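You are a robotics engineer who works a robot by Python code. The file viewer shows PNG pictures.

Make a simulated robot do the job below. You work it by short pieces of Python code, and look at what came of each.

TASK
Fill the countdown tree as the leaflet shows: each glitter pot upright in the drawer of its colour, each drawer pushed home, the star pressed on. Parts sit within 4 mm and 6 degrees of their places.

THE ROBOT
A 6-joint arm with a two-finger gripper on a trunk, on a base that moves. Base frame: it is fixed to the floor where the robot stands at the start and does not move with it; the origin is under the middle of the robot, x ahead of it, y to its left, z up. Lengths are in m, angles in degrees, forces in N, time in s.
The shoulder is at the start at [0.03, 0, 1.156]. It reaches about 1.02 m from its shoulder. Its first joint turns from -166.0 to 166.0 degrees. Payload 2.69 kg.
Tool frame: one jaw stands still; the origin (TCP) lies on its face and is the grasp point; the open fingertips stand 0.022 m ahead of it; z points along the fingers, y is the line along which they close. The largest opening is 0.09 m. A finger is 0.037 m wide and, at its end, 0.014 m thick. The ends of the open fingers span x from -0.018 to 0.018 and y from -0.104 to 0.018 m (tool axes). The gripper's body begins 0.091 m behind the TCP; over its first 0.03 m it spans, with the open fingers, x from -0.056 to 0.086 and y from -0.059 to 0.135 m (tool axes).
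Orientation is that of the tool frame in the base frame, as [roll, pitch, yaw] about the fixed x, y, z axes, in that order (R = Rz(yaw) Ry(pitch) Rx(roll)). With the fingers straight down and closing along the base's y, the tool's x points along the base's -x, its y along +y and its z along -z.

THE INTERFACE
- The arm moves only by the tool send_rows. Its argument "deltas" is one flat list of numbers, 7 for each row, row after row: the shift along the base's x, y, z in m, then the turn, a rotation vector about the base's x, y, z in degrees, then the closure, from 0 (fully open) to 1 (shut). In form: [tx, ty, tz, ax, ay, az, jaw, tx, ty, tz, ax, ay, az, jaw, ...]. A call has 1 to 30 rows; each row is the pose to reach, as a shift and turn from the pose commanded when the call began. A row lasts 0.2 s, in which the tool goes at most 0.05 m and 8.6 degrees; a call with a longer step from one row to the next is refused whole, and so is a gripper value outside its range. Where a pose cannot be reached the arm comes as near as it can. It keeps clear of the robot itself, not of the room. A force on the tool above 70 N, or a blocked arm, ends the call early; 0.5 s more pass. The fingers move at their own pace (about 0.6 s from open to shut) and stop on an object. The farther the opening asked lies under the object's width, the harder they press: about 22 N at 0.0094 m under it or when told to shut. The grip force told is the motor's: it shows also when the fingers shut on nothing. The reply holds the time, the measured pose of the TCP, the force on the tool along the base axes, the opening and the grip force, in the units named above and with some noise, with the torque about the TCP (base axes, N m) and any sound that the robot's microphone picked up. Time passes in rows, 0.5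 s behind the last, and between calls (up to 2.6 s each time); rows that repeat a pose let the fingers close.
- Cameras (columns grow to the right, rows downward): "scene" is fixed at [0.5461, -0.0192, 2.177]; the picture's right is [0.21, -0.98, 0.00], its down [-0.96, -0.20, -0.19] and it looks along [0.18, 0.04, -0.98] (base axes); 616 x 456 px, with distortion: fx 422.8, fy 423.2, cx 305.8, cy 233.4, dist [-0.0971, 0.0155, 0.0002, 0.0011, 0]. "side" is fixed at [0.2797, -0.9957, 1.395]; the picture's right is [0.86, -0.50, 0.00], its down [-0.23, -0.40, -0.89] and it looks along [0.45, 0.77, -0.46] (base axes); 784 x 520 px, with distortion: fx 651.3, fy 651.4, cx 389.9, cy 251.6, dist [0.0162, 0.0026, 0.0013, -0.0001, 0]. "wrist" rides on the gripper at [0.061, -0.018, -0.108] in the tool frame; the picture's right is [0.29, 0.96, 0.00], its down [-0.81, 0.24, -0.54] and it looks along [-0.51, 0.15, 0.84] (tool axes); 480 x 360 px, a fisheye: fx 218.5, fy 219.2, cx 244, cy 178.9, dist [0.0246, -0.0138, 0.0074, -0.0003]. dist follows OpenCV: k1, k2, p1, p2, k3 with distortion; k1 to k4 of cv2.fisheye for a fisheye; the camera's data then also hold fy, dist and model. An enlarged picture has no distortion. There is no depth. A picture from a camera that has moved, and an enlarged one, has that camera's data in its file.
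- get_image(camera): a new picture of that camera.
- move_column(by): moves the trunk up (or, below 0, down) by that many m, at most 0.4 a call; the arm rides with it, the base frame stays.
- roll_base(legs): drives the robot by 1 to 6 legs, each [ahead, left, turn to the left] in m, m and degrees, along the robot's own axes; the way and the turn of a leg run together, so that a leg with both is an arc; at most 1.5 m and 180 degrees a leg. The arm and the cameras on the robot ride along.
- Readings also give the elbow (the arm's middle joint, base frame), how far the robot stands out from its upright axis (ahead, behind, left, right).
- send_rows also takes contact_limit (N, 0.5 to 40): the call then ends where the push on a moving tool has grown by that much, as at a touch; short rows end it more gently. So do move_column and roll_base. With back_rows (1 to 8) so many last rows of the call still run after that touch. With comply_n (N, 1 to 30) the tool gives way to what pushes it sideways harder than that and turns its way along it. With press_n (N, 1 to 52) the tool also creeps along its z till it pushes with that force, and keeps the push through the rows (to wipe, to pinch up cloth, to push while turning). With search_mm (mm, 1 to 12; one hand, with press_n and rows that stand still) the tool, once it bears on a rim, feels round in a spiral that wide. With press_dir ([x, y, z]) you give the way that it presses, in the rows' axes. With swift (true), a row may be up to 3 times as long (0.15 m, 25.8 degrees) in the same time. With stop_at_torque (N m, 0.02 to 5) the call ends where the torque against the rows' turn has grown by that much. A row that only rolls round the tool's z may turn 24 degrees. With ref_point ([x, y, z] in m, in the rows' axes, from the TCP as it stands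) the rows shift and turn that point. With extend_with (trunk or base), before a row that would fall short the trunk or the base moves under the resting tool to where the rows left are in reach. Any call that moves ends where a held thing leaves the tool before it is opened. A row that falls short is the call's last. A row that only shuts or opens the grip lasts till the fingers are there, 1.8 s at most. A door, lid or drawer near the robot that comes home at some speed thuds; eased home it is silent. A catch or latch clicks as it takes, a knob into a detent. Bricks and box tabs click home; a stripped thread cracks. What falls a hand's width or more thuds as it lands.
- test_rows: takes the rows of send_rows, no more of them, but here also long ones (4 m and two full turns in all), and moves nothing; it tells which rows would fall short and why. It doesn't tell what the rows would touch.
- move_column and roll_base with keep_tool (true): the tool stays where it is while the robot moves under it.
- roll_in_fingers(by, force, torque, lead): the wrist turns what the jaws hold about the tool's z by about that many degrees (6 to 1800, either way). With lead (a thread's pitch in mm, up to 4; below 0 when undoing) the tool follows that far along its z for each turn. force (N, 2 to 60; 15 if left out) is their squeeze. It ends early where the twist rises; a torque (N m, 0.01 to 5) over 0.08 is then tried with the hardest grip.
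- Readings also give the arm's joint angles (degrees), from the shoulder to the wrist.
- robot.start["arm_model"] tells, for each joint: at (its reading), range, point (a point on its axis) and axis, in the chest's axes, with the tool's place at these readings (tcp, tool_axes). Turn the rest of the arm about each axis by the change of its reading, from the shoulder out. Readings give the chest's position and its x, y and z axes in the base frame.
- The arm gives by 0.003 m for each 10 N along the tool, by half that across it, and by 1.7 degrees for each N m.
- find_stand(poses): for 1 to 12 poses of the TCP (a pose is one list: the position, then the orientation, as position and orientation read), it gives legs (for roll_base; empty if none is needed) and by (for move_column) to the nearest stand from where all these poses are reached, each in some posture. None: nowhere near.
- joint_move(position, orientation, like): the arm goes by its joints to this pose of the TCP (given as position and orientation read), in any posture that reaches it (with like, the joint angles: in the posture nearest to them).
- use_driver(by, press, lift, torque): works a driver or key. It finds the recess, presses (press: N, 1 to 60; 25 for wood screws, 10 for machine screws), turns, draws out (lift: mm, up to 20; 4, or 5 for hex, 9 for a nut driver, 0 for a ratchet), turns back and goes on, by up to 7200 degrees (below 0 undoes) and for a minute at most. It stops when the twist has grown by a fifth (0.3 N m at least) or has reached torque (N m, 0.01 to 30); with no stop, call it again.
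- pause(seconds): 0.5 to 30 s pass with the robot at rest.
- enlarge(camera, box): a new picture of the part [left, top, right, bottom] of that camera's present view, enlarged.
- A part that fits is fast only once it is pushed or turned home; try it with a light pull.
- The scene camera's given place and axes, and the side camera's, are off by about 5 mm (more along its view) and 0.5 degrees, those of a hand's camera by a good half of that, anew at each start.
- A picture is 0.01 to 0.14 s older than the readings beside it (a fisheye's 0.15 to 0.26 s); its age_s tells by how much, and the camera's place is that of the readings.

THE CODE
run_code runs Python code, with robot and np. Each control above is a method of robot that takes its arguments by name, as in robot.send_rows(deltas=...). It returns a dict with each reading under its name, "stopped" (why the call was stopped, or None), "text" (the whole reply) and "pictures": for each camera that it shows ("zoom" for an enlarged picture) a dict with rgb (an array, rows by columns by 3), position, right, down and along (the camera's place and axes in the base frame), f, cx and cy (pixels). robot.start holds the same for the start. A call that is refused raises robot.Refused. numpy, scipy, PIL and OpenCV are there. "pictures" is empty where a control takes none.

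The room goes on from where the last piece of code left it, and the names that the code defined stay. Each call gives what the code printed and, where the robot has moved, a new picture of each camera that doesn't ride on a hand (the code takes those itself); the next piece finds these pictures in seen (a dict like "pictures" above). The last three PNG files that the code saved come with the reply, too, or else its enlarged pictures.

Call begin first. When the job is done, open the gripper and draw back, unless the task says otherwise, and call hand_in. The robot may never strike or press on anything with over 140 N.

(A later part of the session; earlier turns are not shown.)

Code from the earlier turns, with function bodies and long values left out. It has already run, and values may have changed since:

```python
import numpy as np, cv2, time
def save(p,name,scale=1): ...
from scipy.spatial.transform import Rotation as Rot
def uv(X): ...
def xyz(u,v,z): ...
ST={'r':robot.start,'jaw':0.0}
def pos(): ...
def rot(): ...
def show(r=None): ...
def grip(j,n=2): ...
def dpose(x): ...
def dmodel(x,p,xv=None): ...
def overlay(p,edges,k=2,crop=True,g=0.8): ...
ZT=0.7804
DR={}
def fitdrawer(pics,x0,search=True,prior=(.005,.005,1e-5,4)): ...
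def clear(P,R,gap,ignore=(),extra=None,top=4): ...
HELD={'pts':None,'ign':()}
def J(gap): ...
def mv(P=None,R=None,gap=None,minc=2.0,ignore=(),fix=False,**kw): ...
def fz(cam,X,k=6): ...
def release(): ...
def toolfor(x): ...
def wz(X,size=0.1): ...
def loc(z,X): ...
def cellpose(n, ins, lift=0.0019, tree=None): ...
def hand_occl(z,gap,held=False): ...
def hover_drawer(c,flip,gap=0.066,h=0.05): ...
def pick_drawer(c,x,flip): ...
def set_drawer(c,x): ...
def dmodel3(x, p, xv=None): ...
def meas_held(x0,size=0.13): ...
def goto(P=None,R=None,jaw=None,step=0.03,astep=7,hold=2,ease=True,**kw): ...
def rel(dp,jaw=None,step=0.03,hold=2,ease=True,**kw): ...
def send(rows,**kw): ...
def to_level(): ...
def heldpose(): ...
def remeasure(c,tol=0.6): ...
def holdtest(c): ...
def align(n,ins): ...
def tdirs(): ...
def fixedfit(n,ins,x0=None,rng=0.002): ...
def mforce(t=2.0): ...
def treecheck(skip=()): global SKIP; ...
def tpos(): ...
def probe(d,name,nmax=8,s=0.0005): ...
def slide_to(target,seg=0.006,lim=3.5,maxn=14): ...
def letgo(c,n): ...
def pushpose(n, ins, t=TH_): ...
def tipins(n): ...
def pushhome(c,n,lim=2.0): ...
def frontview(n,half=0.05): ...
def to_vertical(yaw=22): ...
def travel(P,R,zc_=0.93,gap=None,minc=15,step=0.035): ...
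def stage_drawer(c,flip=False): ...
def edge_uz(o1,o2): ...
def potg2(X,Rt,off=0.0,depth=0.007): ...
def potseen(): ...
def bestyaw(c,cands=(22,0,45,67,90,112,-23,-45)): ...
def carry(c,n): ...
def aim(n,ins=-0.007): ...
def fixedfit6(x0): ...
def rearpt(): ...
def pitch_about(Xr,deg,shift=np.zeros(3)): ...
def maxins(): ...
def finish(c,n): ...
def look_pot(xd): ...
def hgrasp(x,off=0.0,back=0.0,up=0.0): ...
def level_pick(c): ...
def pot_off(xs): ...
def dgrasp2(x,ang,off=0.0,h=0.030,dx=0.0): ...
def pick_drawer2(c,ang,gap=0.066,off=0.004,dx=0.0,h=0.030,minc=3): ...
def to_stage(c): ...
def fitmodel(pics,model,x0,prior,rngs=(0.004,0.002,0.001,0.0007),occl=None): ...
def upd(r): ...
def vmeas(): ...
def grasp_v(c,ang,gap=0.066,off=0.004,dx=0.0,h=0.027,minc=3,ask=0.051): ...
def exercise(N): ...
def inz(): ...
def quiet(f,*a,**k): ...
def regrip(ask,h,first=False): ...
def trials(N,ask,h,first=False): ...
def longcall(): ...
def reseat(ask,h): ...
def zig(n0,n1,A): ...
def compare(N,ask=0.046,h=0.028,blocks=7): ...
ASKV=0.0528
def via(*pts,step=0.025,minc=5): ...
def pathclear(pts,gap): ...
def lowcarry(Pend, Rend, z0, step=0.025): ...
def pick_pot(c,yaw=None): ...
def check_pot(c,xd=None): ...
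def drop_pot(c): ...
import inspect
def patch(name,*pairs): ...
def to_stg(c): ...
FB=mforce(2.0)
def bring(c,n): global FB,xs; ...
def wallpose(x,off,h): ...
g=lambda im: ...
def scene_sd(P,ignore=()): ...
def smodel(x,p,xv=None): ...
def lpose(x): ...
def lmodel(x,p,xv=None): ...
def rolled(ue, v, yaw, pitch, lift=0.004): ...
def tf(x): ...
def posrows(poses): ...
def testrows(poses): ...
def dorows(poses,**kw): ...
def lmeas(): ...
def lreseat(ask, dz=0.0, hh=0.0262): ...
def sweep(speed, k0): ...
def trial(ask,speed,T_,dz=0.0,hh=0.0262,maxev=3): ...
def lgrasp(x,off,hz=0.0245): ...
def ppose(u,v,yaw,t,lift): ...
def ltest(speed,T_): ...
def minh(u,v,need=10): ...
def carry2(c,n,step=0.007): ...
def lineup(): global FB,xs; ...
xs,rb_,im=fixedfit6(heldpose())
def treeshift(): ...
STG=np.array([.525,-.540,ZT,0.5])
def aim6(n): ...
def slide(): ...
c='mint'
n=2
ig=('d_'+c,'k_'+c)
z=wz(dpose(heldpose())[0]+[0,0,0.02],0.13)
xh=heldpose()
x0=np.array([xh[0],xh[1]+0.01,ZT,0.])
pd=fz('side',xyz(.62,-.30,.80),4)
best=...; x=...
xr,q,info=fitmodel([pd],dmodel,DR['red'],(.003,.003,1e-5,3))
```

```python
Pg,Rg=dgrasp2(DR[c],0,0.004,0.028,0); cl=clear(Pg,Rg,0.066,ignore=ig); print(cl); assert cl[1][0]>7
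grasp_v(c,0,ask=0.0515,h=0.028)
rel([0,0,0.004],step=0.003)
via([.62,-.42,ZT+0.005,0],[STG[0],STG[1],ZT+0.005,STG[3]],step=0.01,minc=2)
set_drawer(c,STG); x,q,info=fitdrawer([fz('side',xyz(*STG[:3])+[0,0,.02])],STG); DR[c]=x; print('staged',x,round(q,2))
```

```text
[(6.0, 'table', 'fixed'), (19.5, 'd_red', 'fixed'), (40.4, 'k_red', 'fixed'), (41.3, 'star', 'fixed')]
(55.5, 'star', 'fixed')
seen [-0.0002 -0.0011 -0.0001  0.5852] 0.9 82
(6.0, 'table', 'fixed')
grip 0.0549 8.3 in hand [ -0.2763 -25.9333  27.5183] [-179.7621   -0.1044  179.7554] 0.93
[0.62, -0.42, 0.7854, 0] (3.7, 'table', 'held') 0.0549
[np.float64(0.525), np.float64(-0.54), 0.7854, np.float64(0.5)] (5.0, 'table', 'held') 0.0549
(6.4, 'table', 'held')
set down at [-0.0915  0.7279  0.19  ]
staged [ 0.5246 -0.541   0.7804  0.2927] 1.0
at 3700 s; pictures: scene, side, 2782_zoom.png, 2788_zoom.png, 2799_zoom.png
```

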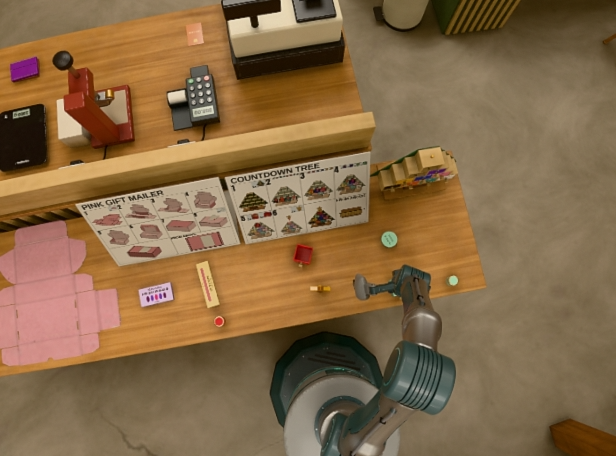

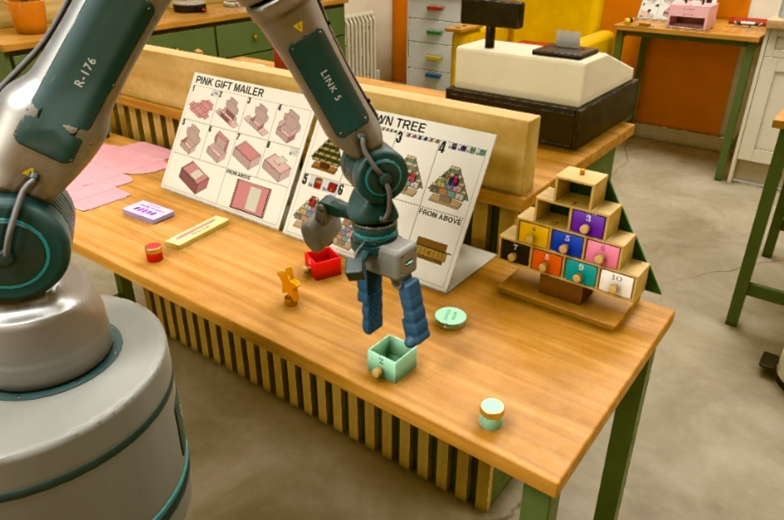

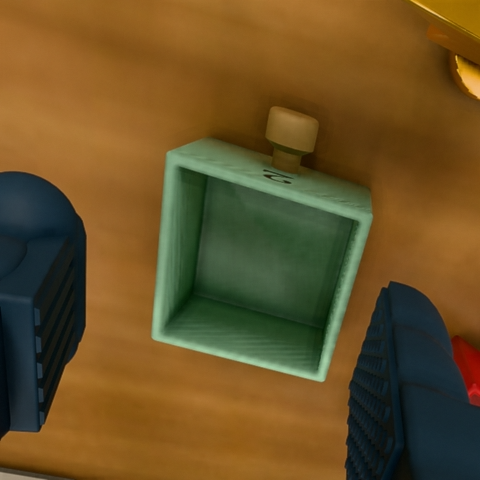

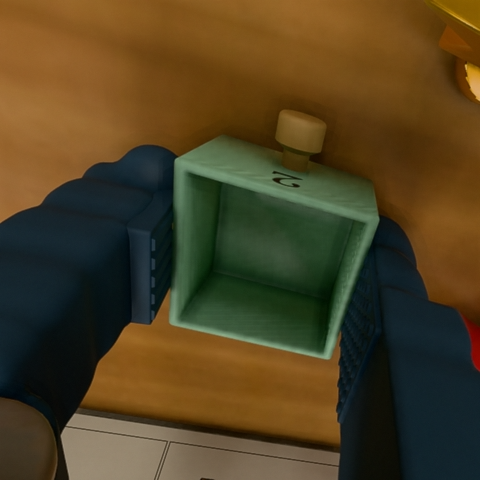

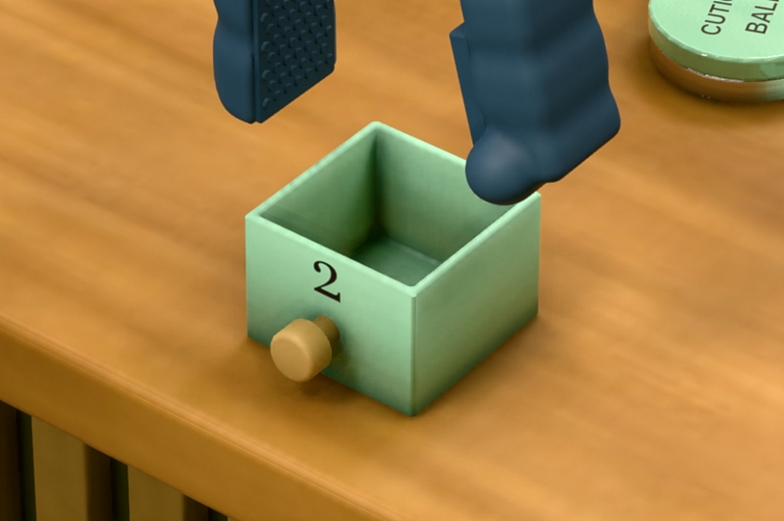

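```python
pick_pot(c); x,off=drop_pot(c); print(x,off)
```

```text
yaw 22 [(74.5, 'd_mint', 'handle'), (92.2, 'k_mint', 'handle')]
seen [0.7275 0.4678 0.    ] 0.013402001111841005 0.00010116030762397912
gripped [  0.29 -15.36   5.76] 13.49 0.0315 4.1
pot in hand [  0.28 -15.3    5.76] 13.53 0.21 0.0315
route 0.01 None (9.2, 'd_mint', 'held')
drawer [ 0.5253 -0.5401  0.7804  0.2413] 0.52 60 pot [ 0.0011 -0.0151  0.0058] off [-0.0008  0.0001]
tip above rim -1.1 True
drawer [ 0.5243 -0.5403  0.7804  0.2589] 0.62 60 pot [ 0.001  -0.0151  0.0058] off [-0.0005 -0.0006]
drawer [ 0.5241 -0.5408  0.7807  0.2667] 0.97 POT OFF (depth,left) [ 0.1091 -1.7232] r 13.3 0.1
drawer [ 0.5245 -0.541   0.7804  0.2646] 0.99
[ 0.5241 -0.5408  0.7807  0.2667] [ 0.0001 -0.0017  0.034 ]
at 3729 s; pictures: scene, side, a.png
```

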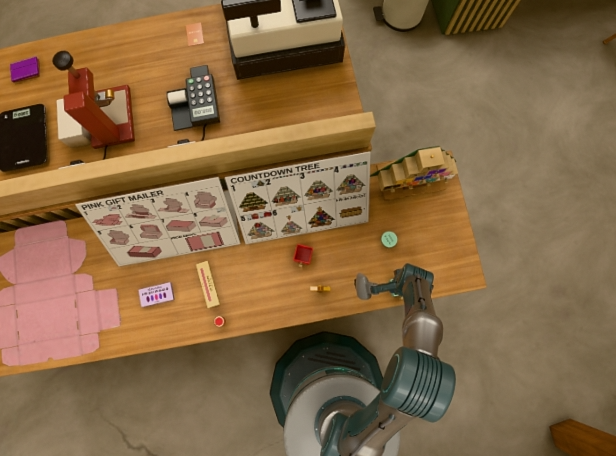

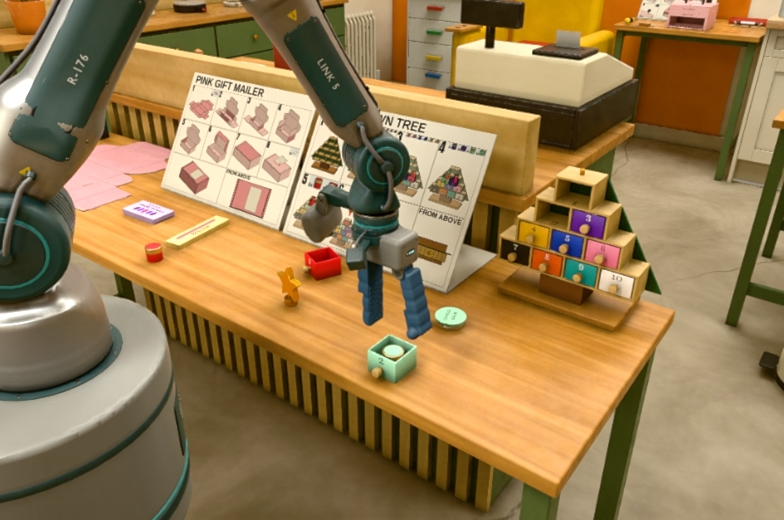

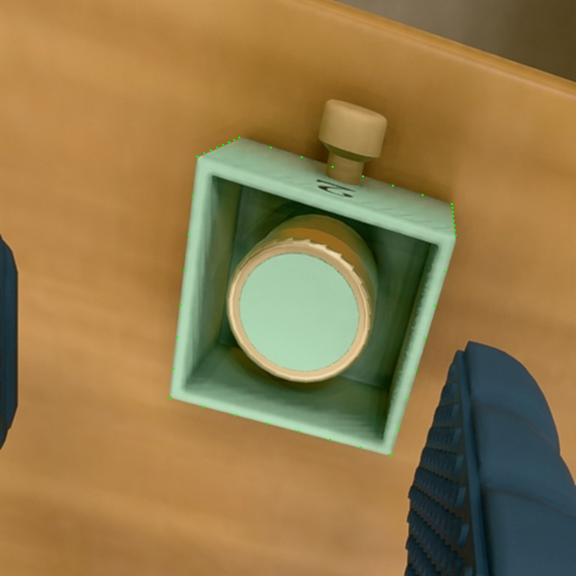

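```python
ASKH=0.043
def carry2(c,n,step=0.007):
    xe=cellpose(n,-0.007); xp=cellpose(n,-0.029); yw=xe[3]; x0=heldpose()
    W=[[.546,x0[1],ZT+0.006],[.548,x0[1]-0.01,ZT+0.043],[xp[0]-0.012,xp[1],ZT+0.050],list(xp[:3])]
    pts=[(pos(),rot())]+[toolfor(np.r_[w,yw]) for w in W]+[toolfor(xe)]
    w=pathclear(pts[:-1],0.054); wt=min(clear(P,R,0.054,HELD['ign'],None,1)[0] for P,R in pts[2:]); print('clearance',w,wt); assert w[0]>=10 and wt[0]>=10
    t=testrows(pts[1:]); assert t.startswith('every'),t
    for i,(P,R) in enumerate(pts[1:]):
        r=goto(P,R,step=step*1.25,astep=2)
        if r['stopped']: show(); raise Exception(r['stopped'])
        if i>=1:
            z1,x1,Ph,Rh=lmeas(); d=np.degrees((Rh*HELD['R'].inv()).magnitude()); print(i,np.round((Ph-HELD['P'])*1000,1),round(d,2),r['finger_gap'])
            if d>1.2 or np.abs(Ph-HELD['P']).max()>0.0013: save(overlay(z1,dmodel3(x1,z1),crop=False),'a.png',0.7); raise Exception('check hold')
to_level(); z1,x1=level_pick(c); show()
carry2(c,n); lineup()
```

```text
(49.3, 'd_mint', 'fixed')
(96.3, 'd_mint', 'fixed')
(105.2, 'd_mint', 'moving')
seen [-0.0001  0.0005 -0.0009 -0.3224] 0.99 98
 before grip [-1.5 -1.8 -0.3] 0.98
 before grip [ 0.3 -0.3  0.1] 1.0
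held [ 0.526  -0.5423  0.7828  0.6024 -0.3081 -0.1686] 0.97 61 gap 0.0533 in hand [-25.58 -26.06  26.55] [-0.41 -0.33  0.51]
uvz [ 0.4991 -0.5697  0.8112] ori [-173.0, -88.1, 14.7] F [-0.7, -0.2, -1.2] gap 0.0533 grip 22.2 q [47.8, 68.7, 0.0, 130.2, 110.2, 94.8, -17.7] stop None []
clearance (16.6, 'k_blue', 'held') (22.6, 'table', 'handle')
1 [-0.  0. -0.] 0.11 0.0533
2 [ 1.5  1.  -3.3] 2.41 0.0533
Traceback (most recent call last):
  File "code147", line 15, in <module>
    carry2(c,n); lineup()
    ~~~~~~^^^^^
  File "code147", line 13, in carry2
    if d>1.2 or np.abs(Ph-HELD['P']).max()>0.0013: save(overlay(z1,dmodel3(x1,z1),crop=False),'a.png',0.7); raise Exception('check hold')
                                                                                                            ^^^^^^^^^^^^^^^^^^^^^^^^^^^^^
Exception: check hold
at 3761 s; pictures: scene, side, a.png
```

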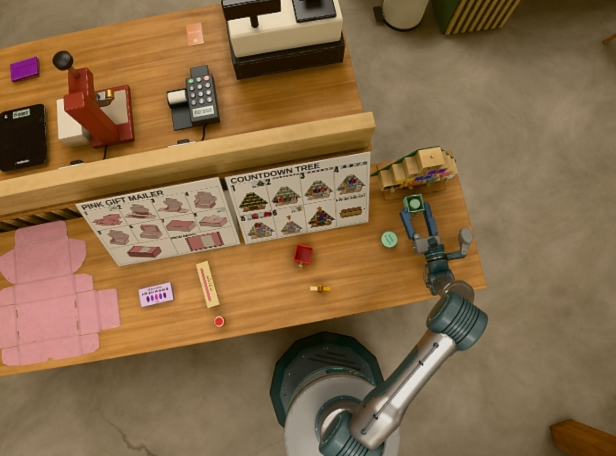

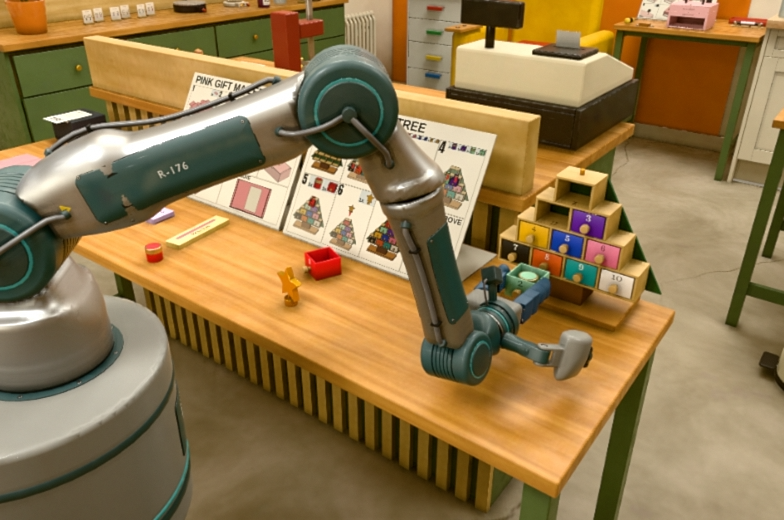

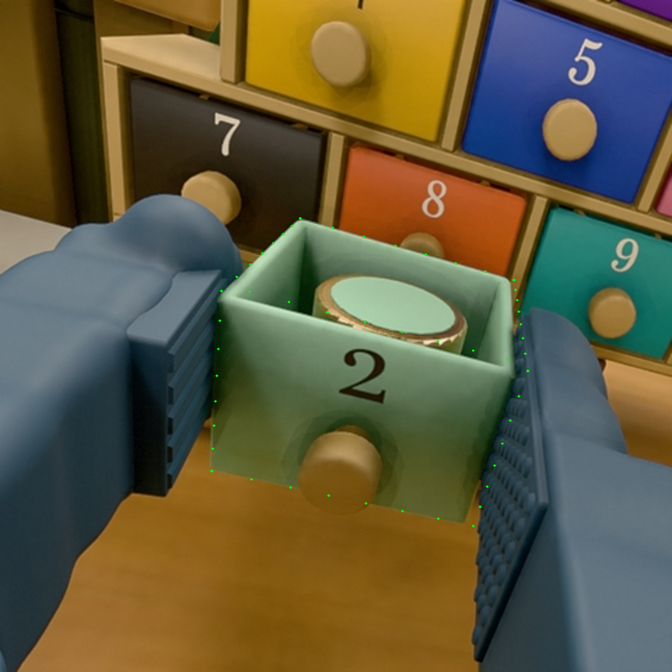

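```python
def inhand_check():
    x0=heldpose(); z=wz(xyz(*x0[:3])+[0,0,0.02],0.13)
    # start from the pose that the last in-hand measurement gives for this very picture
    P_,R_=z['tool']; X=P_+R_.apply(HELD['P']); e=(Rot.from_euler('z',-22,degrees=True)*R_*HELD['R']).as_euler('ZYX',degrees=True); x0=np.r_[uv(X),e]
    out=[]
    for rg in((0.0008,0.0006),(0.003,0.0015,0.001,0.0007)):
        x,q,info=fitmodel([z],dmodel3,x0,[.002,.002,.002,0.7,2,0.7],rngs=rg,occl=hand_occl(z,ST['r']['finger_gap'])); X,R=dpose(x)
        out.append((q*sum(i[2] for i in info),q,x,loc(z,X),R_.inv()*R))
    s,q,x,Ph,Rh=max(out,key=lambda o:o[0]); d=np.degrees((Rh*HELD['R'].inv()).magnitude())
    print('in hand',[round(o[0]) for o in out],round(q,2),np.round((Ph-HELD['P'])*1000,1),round(d,2))
    if d>1.2 or np.abs(Ph-HELD['P']).max()>0.0013 or q<0.8: save(overlay(z,dmodel3(x,z),crop=False),'a.png',0.7); raise Exception('check hold')
    return z,x
z,x=inhand_check(); save(overlay(z,dmodel3(x,z),crop=False),'a.png',0.7)
```

```text
in hand [59, 58] 1.0 [ 0.  -0.  -0.2] 0.09
at 3761 s; pictures: a.png
```

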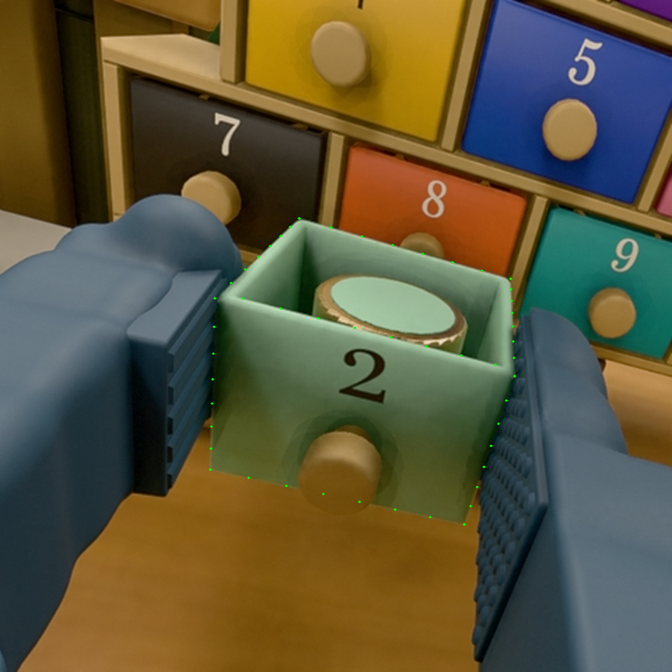

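```python
def lineup():
    global FB,xs
    xs,rb_=aim6(n); z1,x1=inhand_check(); save(overlay(z1,dmodel3(x1,z1),crop=False),'a.png',0.6)
    FB=mforce(1.5); pot_off(xs); print(xs,rb_,maxins(),tpos(),FB)
print(mv(*toolfor(cellpose(n,-0.029)),step=0.009,minc=8)); inhand_check(); print(mv(*toolfor(cellpose(n,-0.007)),step=0.008,minc=4)); lineup()
```

```text
(15.9, 'k_blue', 'held')
in hand [57, 57] 0.98 [ 0.1  0.1 -0.3] 0.27
(7.0, 'tree2', 'held')
fixed cams [ 0.8103 -0.634   0.933   0.7735  0.4744  0.3791] 0.92 rear bottom edge (in,left,up) [-7.07  1.26  2.6 ]
fixed cams [ 0.8108 -0.6353  0.932   0.7857  0.5074  0.4565] 0.91 rear bottom edge (in,left,up) [-6.59 -0.03  1.64]
in hand [58, 58] 0.98 [ 0.  -0.  -0.3] 0.12
pot offset [('scene', array([ 0.1, -1.3]), np.float64(13.1), np.float64(0.5)), ('side', array([ 1.9, -0.1]), np.float64(13.3), np.float64(0.34))]
[ 0.8108 -0.6353  0.932   0.7857  0.5074  0.4565] [-0.0066 -0.      0.0016] 0.029582490564272756 [-7.23 -2.4   2.12 -0.18  0.4   0.19] [ 0.11 -0.02 -0.52]
at 3769 s; pictures: scene, side, b.png, a.png
```

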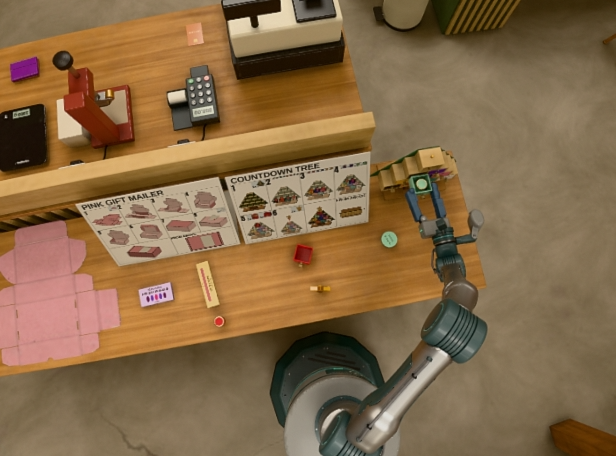

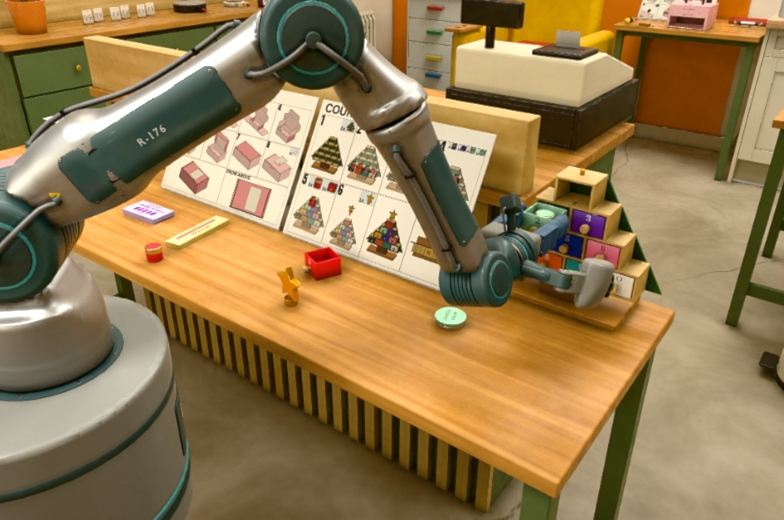

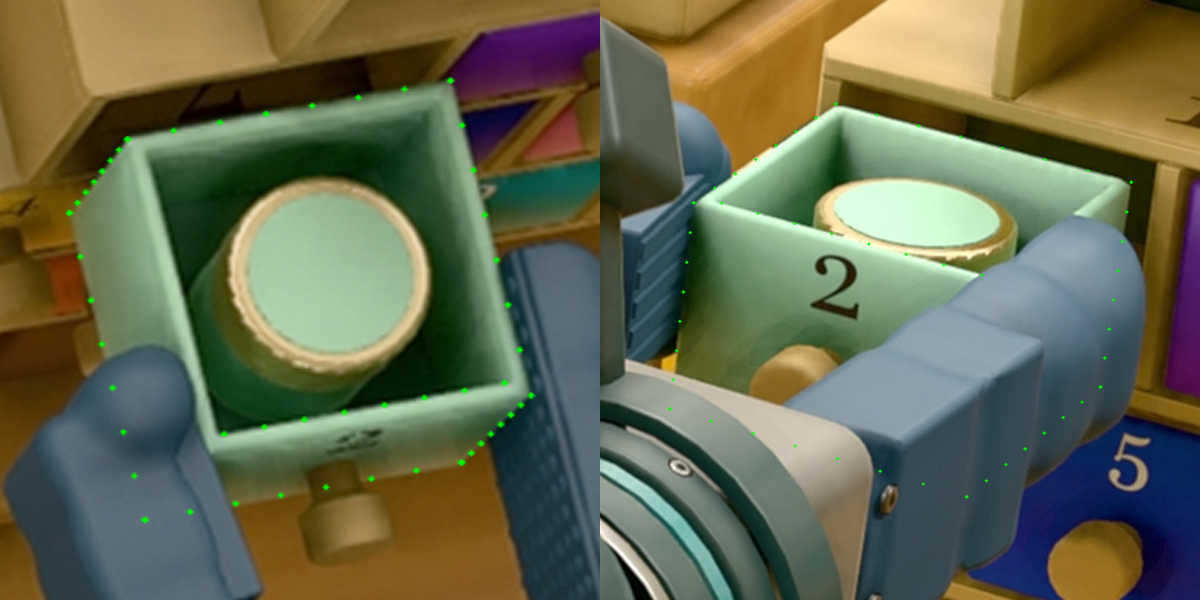

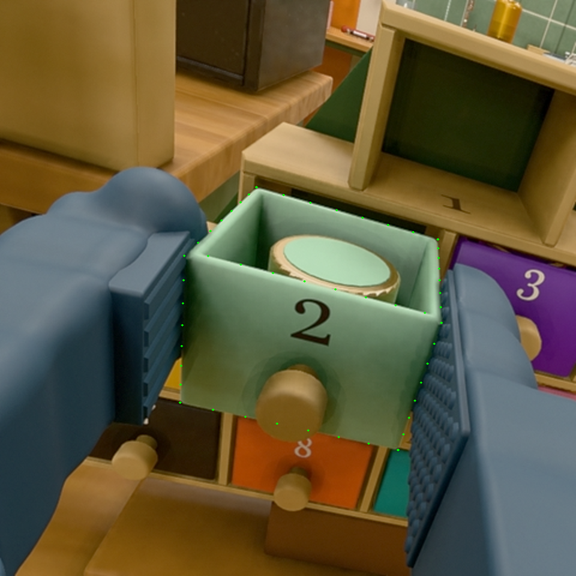

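```python
slide()
```

```text
[ 0.12 -0.32  1.15 -0.08  0.3   0.17] [-0.15  0.22 -0.01] 0.0533 
[ 5.58 -0.82  1.85  0.02  0.31  0.16] [ 0.27 -0.32  0.02] 0.0533 STOP
[12.29 -0.55  0.88  0.02  0.3   0.21] [-0.13  0.3   1.45] 0.0533 
[18.96 -1.19  1.27 -0.08  0.21  0.12] [-0.38 -0.84  0.22] 0.0533 
[26.86 -1.32  0.85 -0.08  0.31  0.16] [ 0.33 -0.15  0.1 ] 0.0533 
uvz [ 0.8189 -0.6624  0.9575] ori [-167.8, -87.3, 9.7] F [0.0, 0.4, -0.4] gap 0.0533 grip 22.2 q [20.2, 54.6, 0.0, 96.1, 133.3, 66.3, 21.3] stop None []
tree top shift px [ 0.0487 -0.1212]
at 3785 s; pictures: scene, side, a.png, b.png
```

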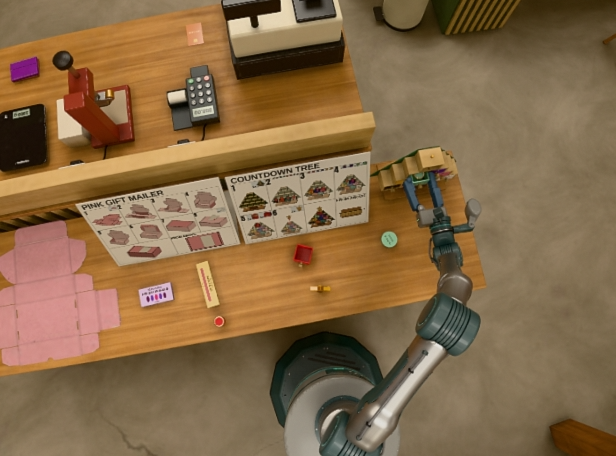

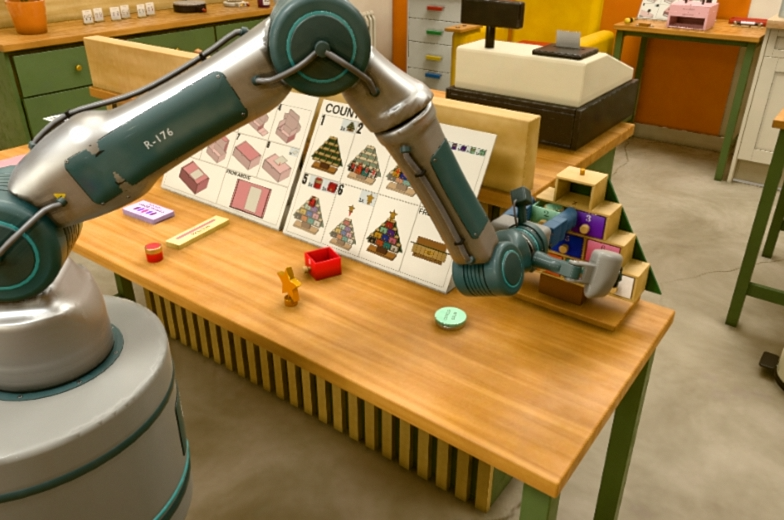

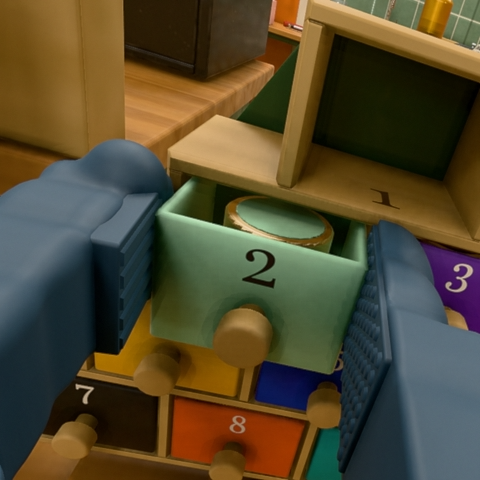

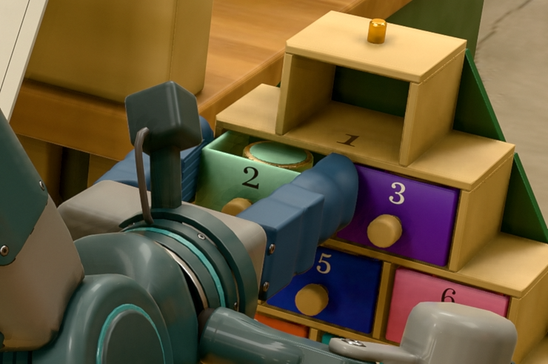

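```python
finish(c,n); treeshift()
```

```text
fixed cams: drawer vs plan [-0.5581  0.1786 -1.4373 -0.4182] 0.65
ins 26.3
first push to 49.5 [-0.08 -0.03  0.43] None
second push to 53.7 [-0.57 -0.13  0.62] stopped in row 17: the force on the tool changed by as much as was asked; the commanded pose now lies on the row's line, as far along as the tool got
tree moved by [ 0.2638  0.0276  1.7755 -0.2596] 0.66
tree top shift px [ 0.0309 -0.1265]
at 3805 s; pictures: scene, side, a.png, b.png
```

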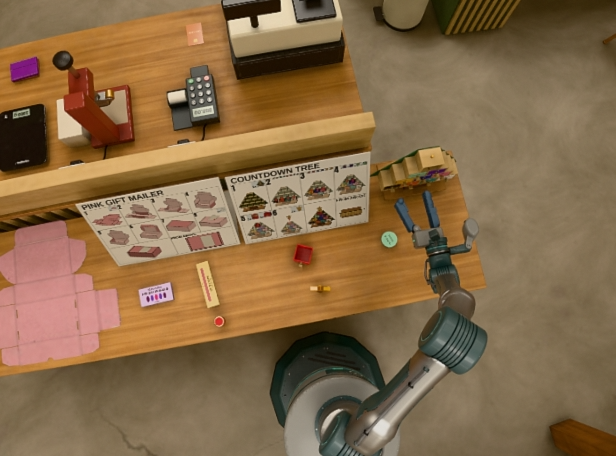

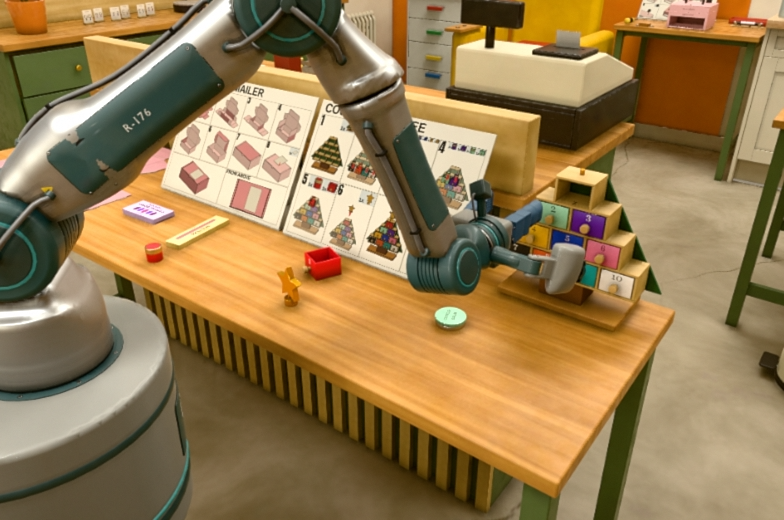

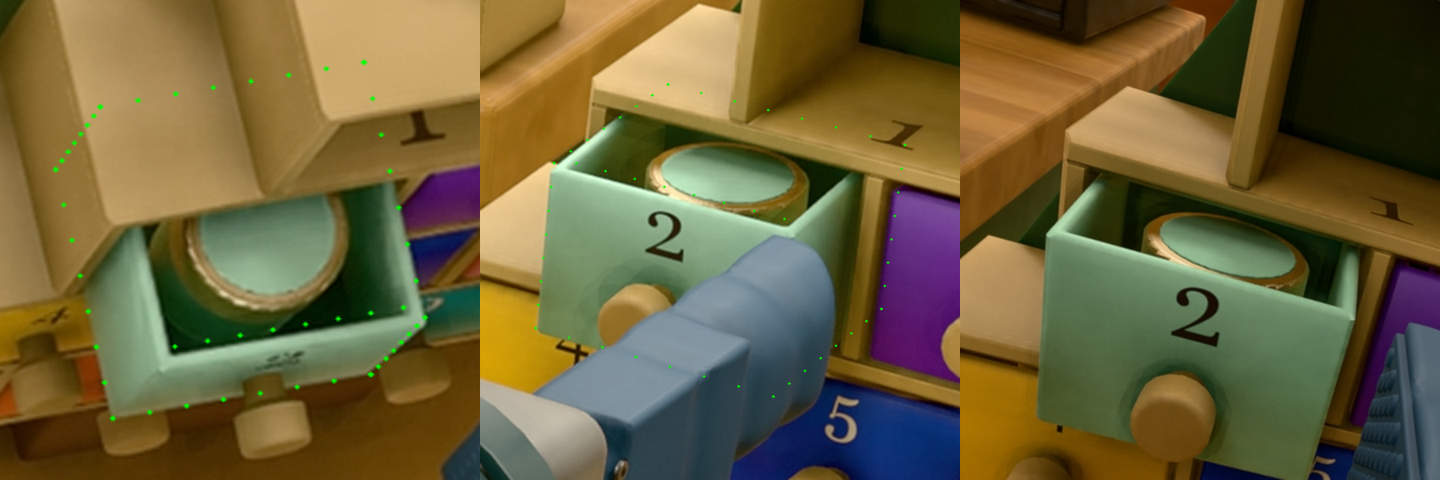

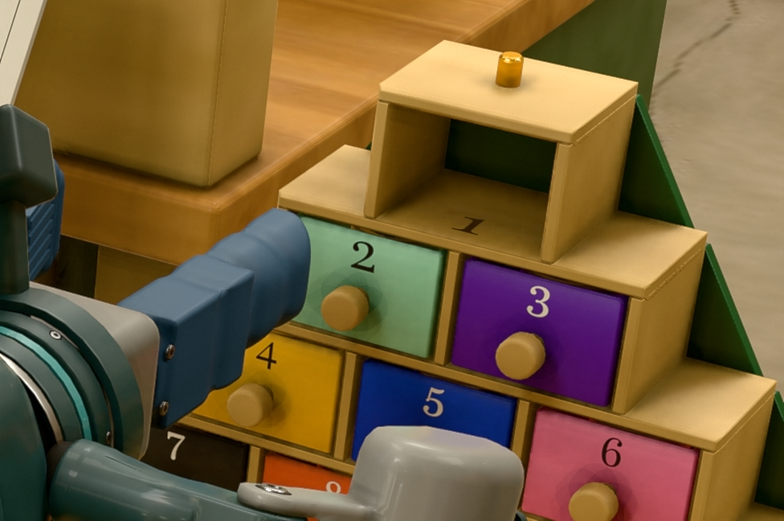

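```python
c='red'; n=1; ig=('d_'+c,'k_'+c)
to_vertical()
Pg,Rg=dgrasp2(DR[c],0,0.004,0.028,0); cl=clear(Pg,Rg,0.066,ignore=ig); print(cl); assert cl[1][0]>7
grasp_v(c,0,ask=0.0515,h=0.028)
rel([0,0,0.004],step=0.003)
via([.672,-.33,ZT+0.005,-10],[.61,-.44,ZT+0.005,0],[STG[0],STG[1],ZT+0.005,STG[3]],step=0.01,minc=2)
set_drawer(c,STG); x,q,info=fitdrawer([fz('side',xyz(*STG[:3])+[0,0,.02])],STG); DR[c]=x; print('staged',x,round(q,2))
```

```text
(61.0, 'k_mint', 'fixed')
(108.2, 'tree3', 'fixed')
(141.9, 'table', 'moving')
[(6.0, 'table', 'fixed'), (10.9, 'leafCD', 'handle'), (67.4, 'star', 'moving'), (68.0, 'leafM', 'handle')]
(59.9, 'leafCD', 'handle')
seen [-0.0008 -0.0012 -0.0001  0.4725] 0.96 82
(6.0, 'table', 'fixed')
grip 0.0549 6.3 in hand [ -0.741  -26.0092  27.1689] [-179.8353   -0.1919  179.9641] 0.96
[0.672, -0.33, 0.7854, -10] (3.7, 'table', 'held') 0.0545
[0.61, -0.44, 0.7854, 0] (5.0, 'table', 'held') 0.0545
[np.float64(0.525), np.float64(-0.54), 0.7854, np.float64(0.5)] (4.9, 'table', 'held') 0.0545
(5.6, 'table', 'held')
set down at [-0.1222  2.6212  4.2086]
Traceback (most recent call last):
  File "code152", line 7, in <module>
    set_drawer(c,STG); x,q,info=fitdrawer([fz('side',xyz(*STG[:3])+[0,0,.02])],STG); DR[c]=x; print('staged',x,round(q,2))
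    ~~~~~~~~~~^^^^^^^
  File "code38", line 22, in set_drawer
    if abs((pos()-Pp)[2])>0.003: raise Exception('odd height')
                                 ^^^^^^^^^^^^^^^^^^^^^^^^^^^^^
Exception: odd height
at 3844 s; pictures: scene, side, 2904_zoom.png, 2910_zoom.png
```

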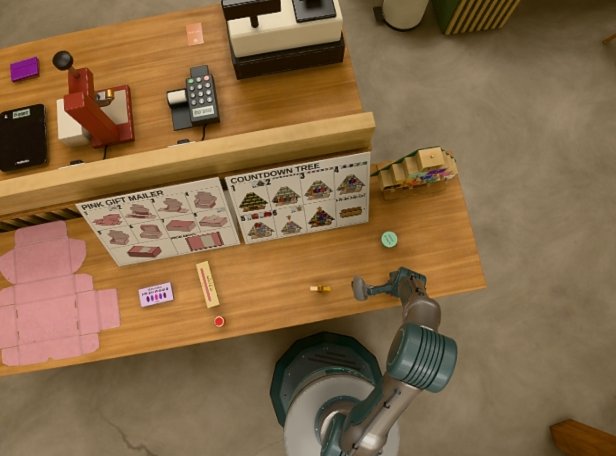

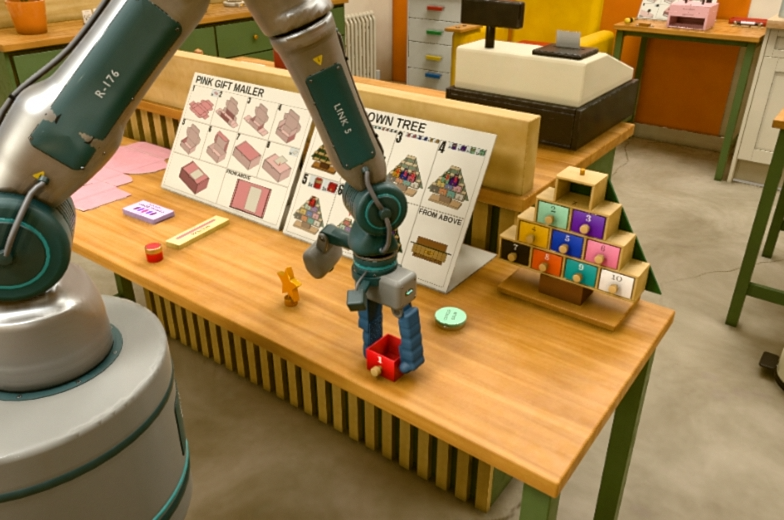

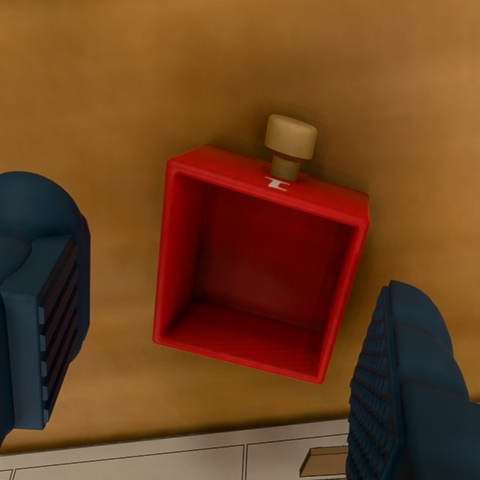

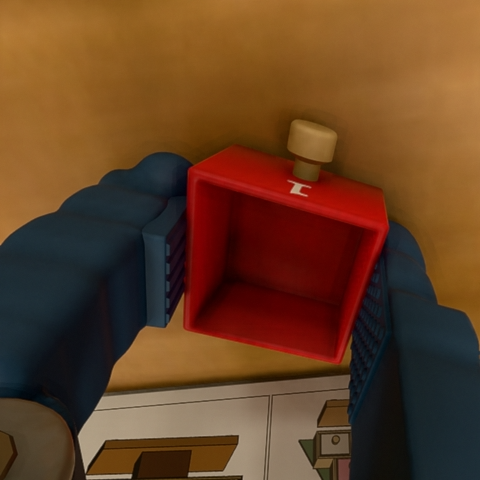

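```python
show(); pd=fz('side',xyz(*STG[:3])+[0,0,.02]); x,q,info=fitmodel([pd],dmodel,np.r_[STG,0,0],[.004,.004,.002,2,2,2]); print(x,q)
assert abs(x[2]-ZT)<0.002
grip(J(0.064)); DR[c]=STG.copy(); release(); rel(rot().apply([0,0.003,0]),step=0.01); rel([0,0,0.05],step=0.015)
x,q,info=fitdrawer([fz('side',xyz(*STG[:3])+[0,0,.02])],STG); DR[c]=x; print('staged',x,round(q,2))
def shiftof(box,cam='side'):
    p=robot.get_image(camera=cam)['pictures'][cam]['rgb']; p0=robot.start['pictures'][cam]['rgb']; l,t,r,b=box
    g=lambda im: cv2.cvtColor(im[t:b,l:r],cv2.COLOR_RGB2GRAY).astype(np.float32)
    cc,M=cv2.findTransformECC(g(p0),g(p),np.eye(2,3,dtype=np.float32),cv2.MOTION_TRANSLATION); return round(cc,3),np.round(M[:,2],2)
print('leaflet',shiftof((430,125,500,290)),'star',shiftof((272,262,304,310)))
```

```text
uvz [ 0.5248 -0.5114  0.8117] ori [-179.8, 0.5, -157.7] F [0.7, 0.9, -0.2] gap 0.0545 grip 5.0 q [10.5, 34.7, 0.0, 124.4, 0.3, 20.3, -32.8] stop stopped in row 5: the force on the tool changed by as much as was asked; the commanded pose now lies on the row's line, as far along as the tool got []
[ 0.5256 -0.538   0.7805  0.142   0.0292 -0.5592] 0.9464285714285714
staged [ 0.5251 -0.5389  0.7804  0.6118] 1.0
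Traceback (most recent call last):
  File "code153", line 9, in <module>
    print('leaflet',shiftof((430,125,500,290)),'star',shiftof((272,262,304,310)))
                                                      ~~~~~~~^^^^^^^^^^^^^^^^^^^
  File "code153", line 8, in shiftof
    cc,M=cv2.findTransformECC(g(p0),g(p),np.eye(2,3,dtype=np.float32),cv2.MOTION_TRANSLATION); return round(cc,3),np.round(M[:,2],2)
         ~~~~~~~~~~~~~~~~~~~~^^^^^^^^^^^^^^^^^^^^^^^^^^^^^^^^^^^^^^^^^^^^^^^^^^^^^^^^^^^^^^^^
cv2.error: OpenCV(4.12.0) /io/opencv/modules/video/src/ecc.cpp:574: error: (-7:Iterations do not converge) NaN encountered. in function 'findTransformECC'
at 3847 s; pictures: scene, side, 2920_zoom.png, 2924_zoom.png
```

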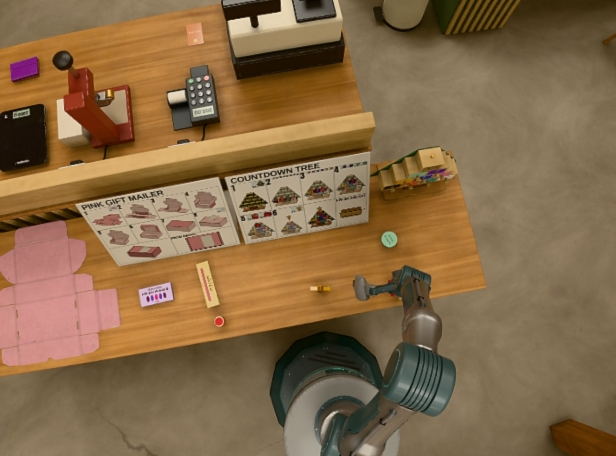

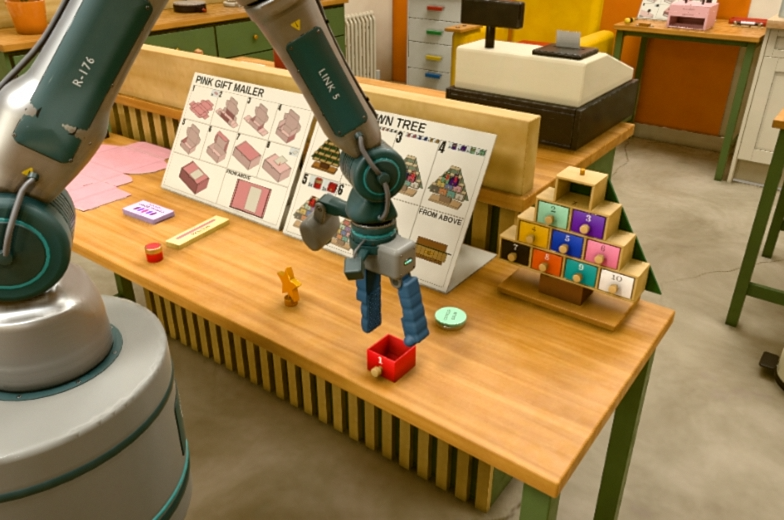

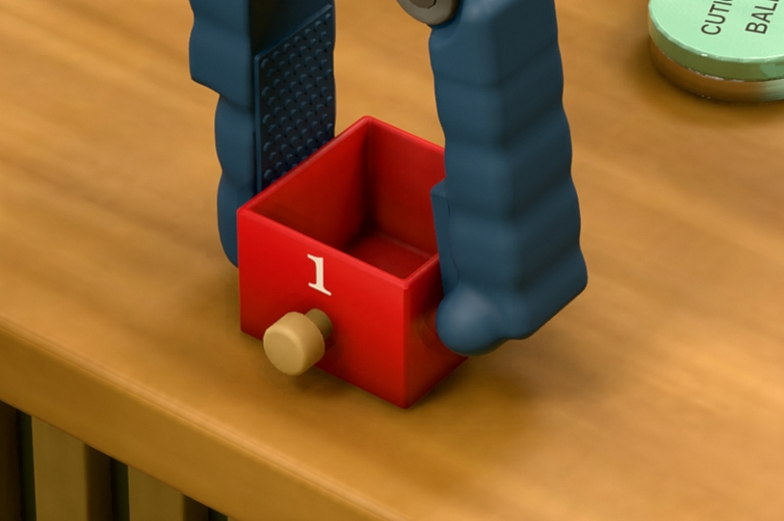

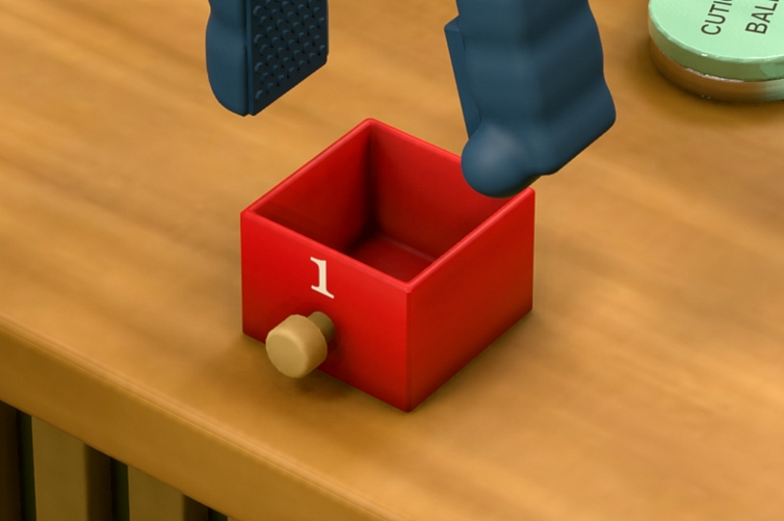

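```python
print('leaflet',shiftof((430,125,500,290)))
pick_pot(c); x,off=drop_pot(c); print(x,off)
```

```text
leaflet (0.966, array([0.07, 0.02], dtype=float32))
yaw 22 [(22.6, 'files', 'fixed'), (104.2, 'nails', 'handle')]
seen [ 1.2688 -0.5312  0.    ] 0.013522310780189199 2.6358541924702762e-05
gripped [  1.85 -15.32   5.85] 13.44 0.0316 4.4
pot in hand [  1.9  -15.31   5.85] 13.42 0.08 0.0316
route 0.046 0.62 (8.4, 'd_red', 'held')
drawer [ 0.5251 -0.5388  0.7804  0.5715] 0.66 61 pot [ 0.0022 -0.015   0.0058] off [0.0001 0.0002]
tip above rim -0.0 True
drawer [ 0.5257 -0.5393  0.7804  0.6229] 0.65 63 pot [ 0.0022 -0.015   0.0058] off [-0.0006  0.0012]
drawer [ 0.5264 -0.5392  0.7802  0.6149] 0.96 POT OFF (depth,left) [0.7115 0.3066] r 13.42 0.03
drawer [ 0.5254 -0.5394  0.7804  0.6091] 1.0
[ 0.5264 -0.5392  0.7802  0.6149] [0.0007 0.0003 0.034 ]
at 3899 s; pictures: scene, side, a.png
```

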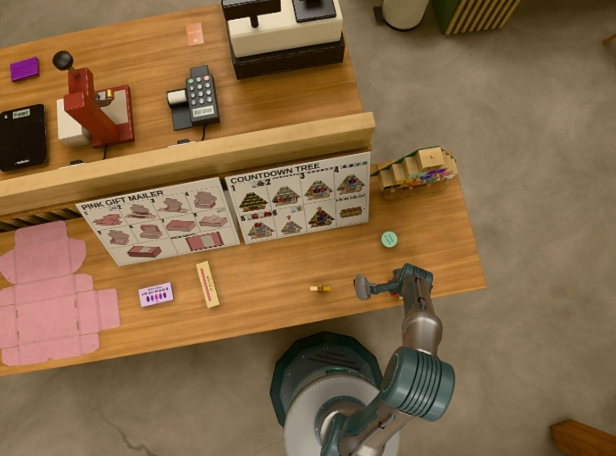

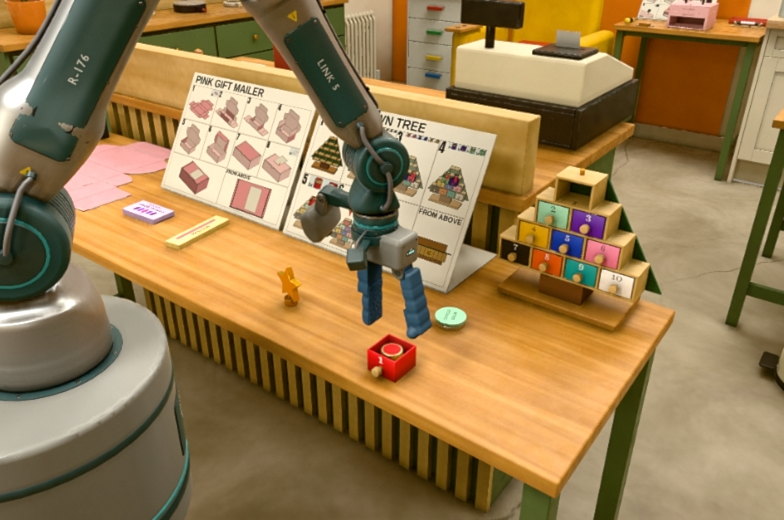

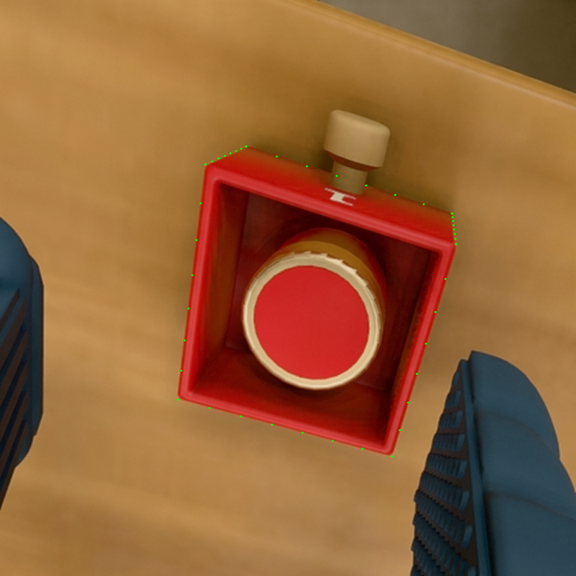

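```python
s=inspect.getsource(carry2); i0=s.index("        if i>=1:")
patch('carry2',(s[i0:],"        if i>=1: inhand_check()\n"))
to_level(); z1,x1=level_pick(c); show()
carry2(c,n); lineup()
```

```text
(47.8, 'd_red', 'fixed')
(98.9, 'd_red', 'fixed')
(105.8, 'd_red', 'moving')
seen [-0.001   0.0013 -0.0007 -0.3574] 0.94 97
 before grip [ 0.3 -0.6  0.4] 0.99
held [ 0.5261 -0.5409  0.7832  0.7954 -0.3454 -0.1151] 0.98 61 gap 0.053 in hand [-25.78 -25.84  28.15] [-0.24 -0.29 -0.23]
uvz [ 0.499  -0.5685  0.8098] ori [-179.0, -88.1, 21.9] F [-0.9, -0.3, -0.6] gap 0.053 grip 22.0 q [48.1, 68.6, 0.0, 129.8, 108.9, 94.2, -17.5] stop None []
clearance (15.4, 'k_mint', 'held') (23.3, 'table', 'handle')
STOPPED stopped in row 10: the held thing left the tool; the commanded pose is now the measured one
uvz [ 0.5209 -0.5813  0.8509] ori [-166.9, -87.4, 9.4] F [0.4, 1.1, 0.2] gap 0.0432 grip 0.1 q [45.2, 61.4, 0.0, 131.7, 112.5, 92.6, -11.7] stop stopped in row 10: the held thing left the tool; the commanded pose is now the measured one []
Traceback (most recent call last):
  File "code155", line 4, in <module>
    carry2(c,n); lineup()
    ~~~~~~^^^^^
Exception: stopped in row 10: the held thing left the tool; the commanded pose is now the measured one
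at 3921 s; pictures: scene, side, 2963_zoom.png, 2965_zoom.png, 2970_zoom.png
```

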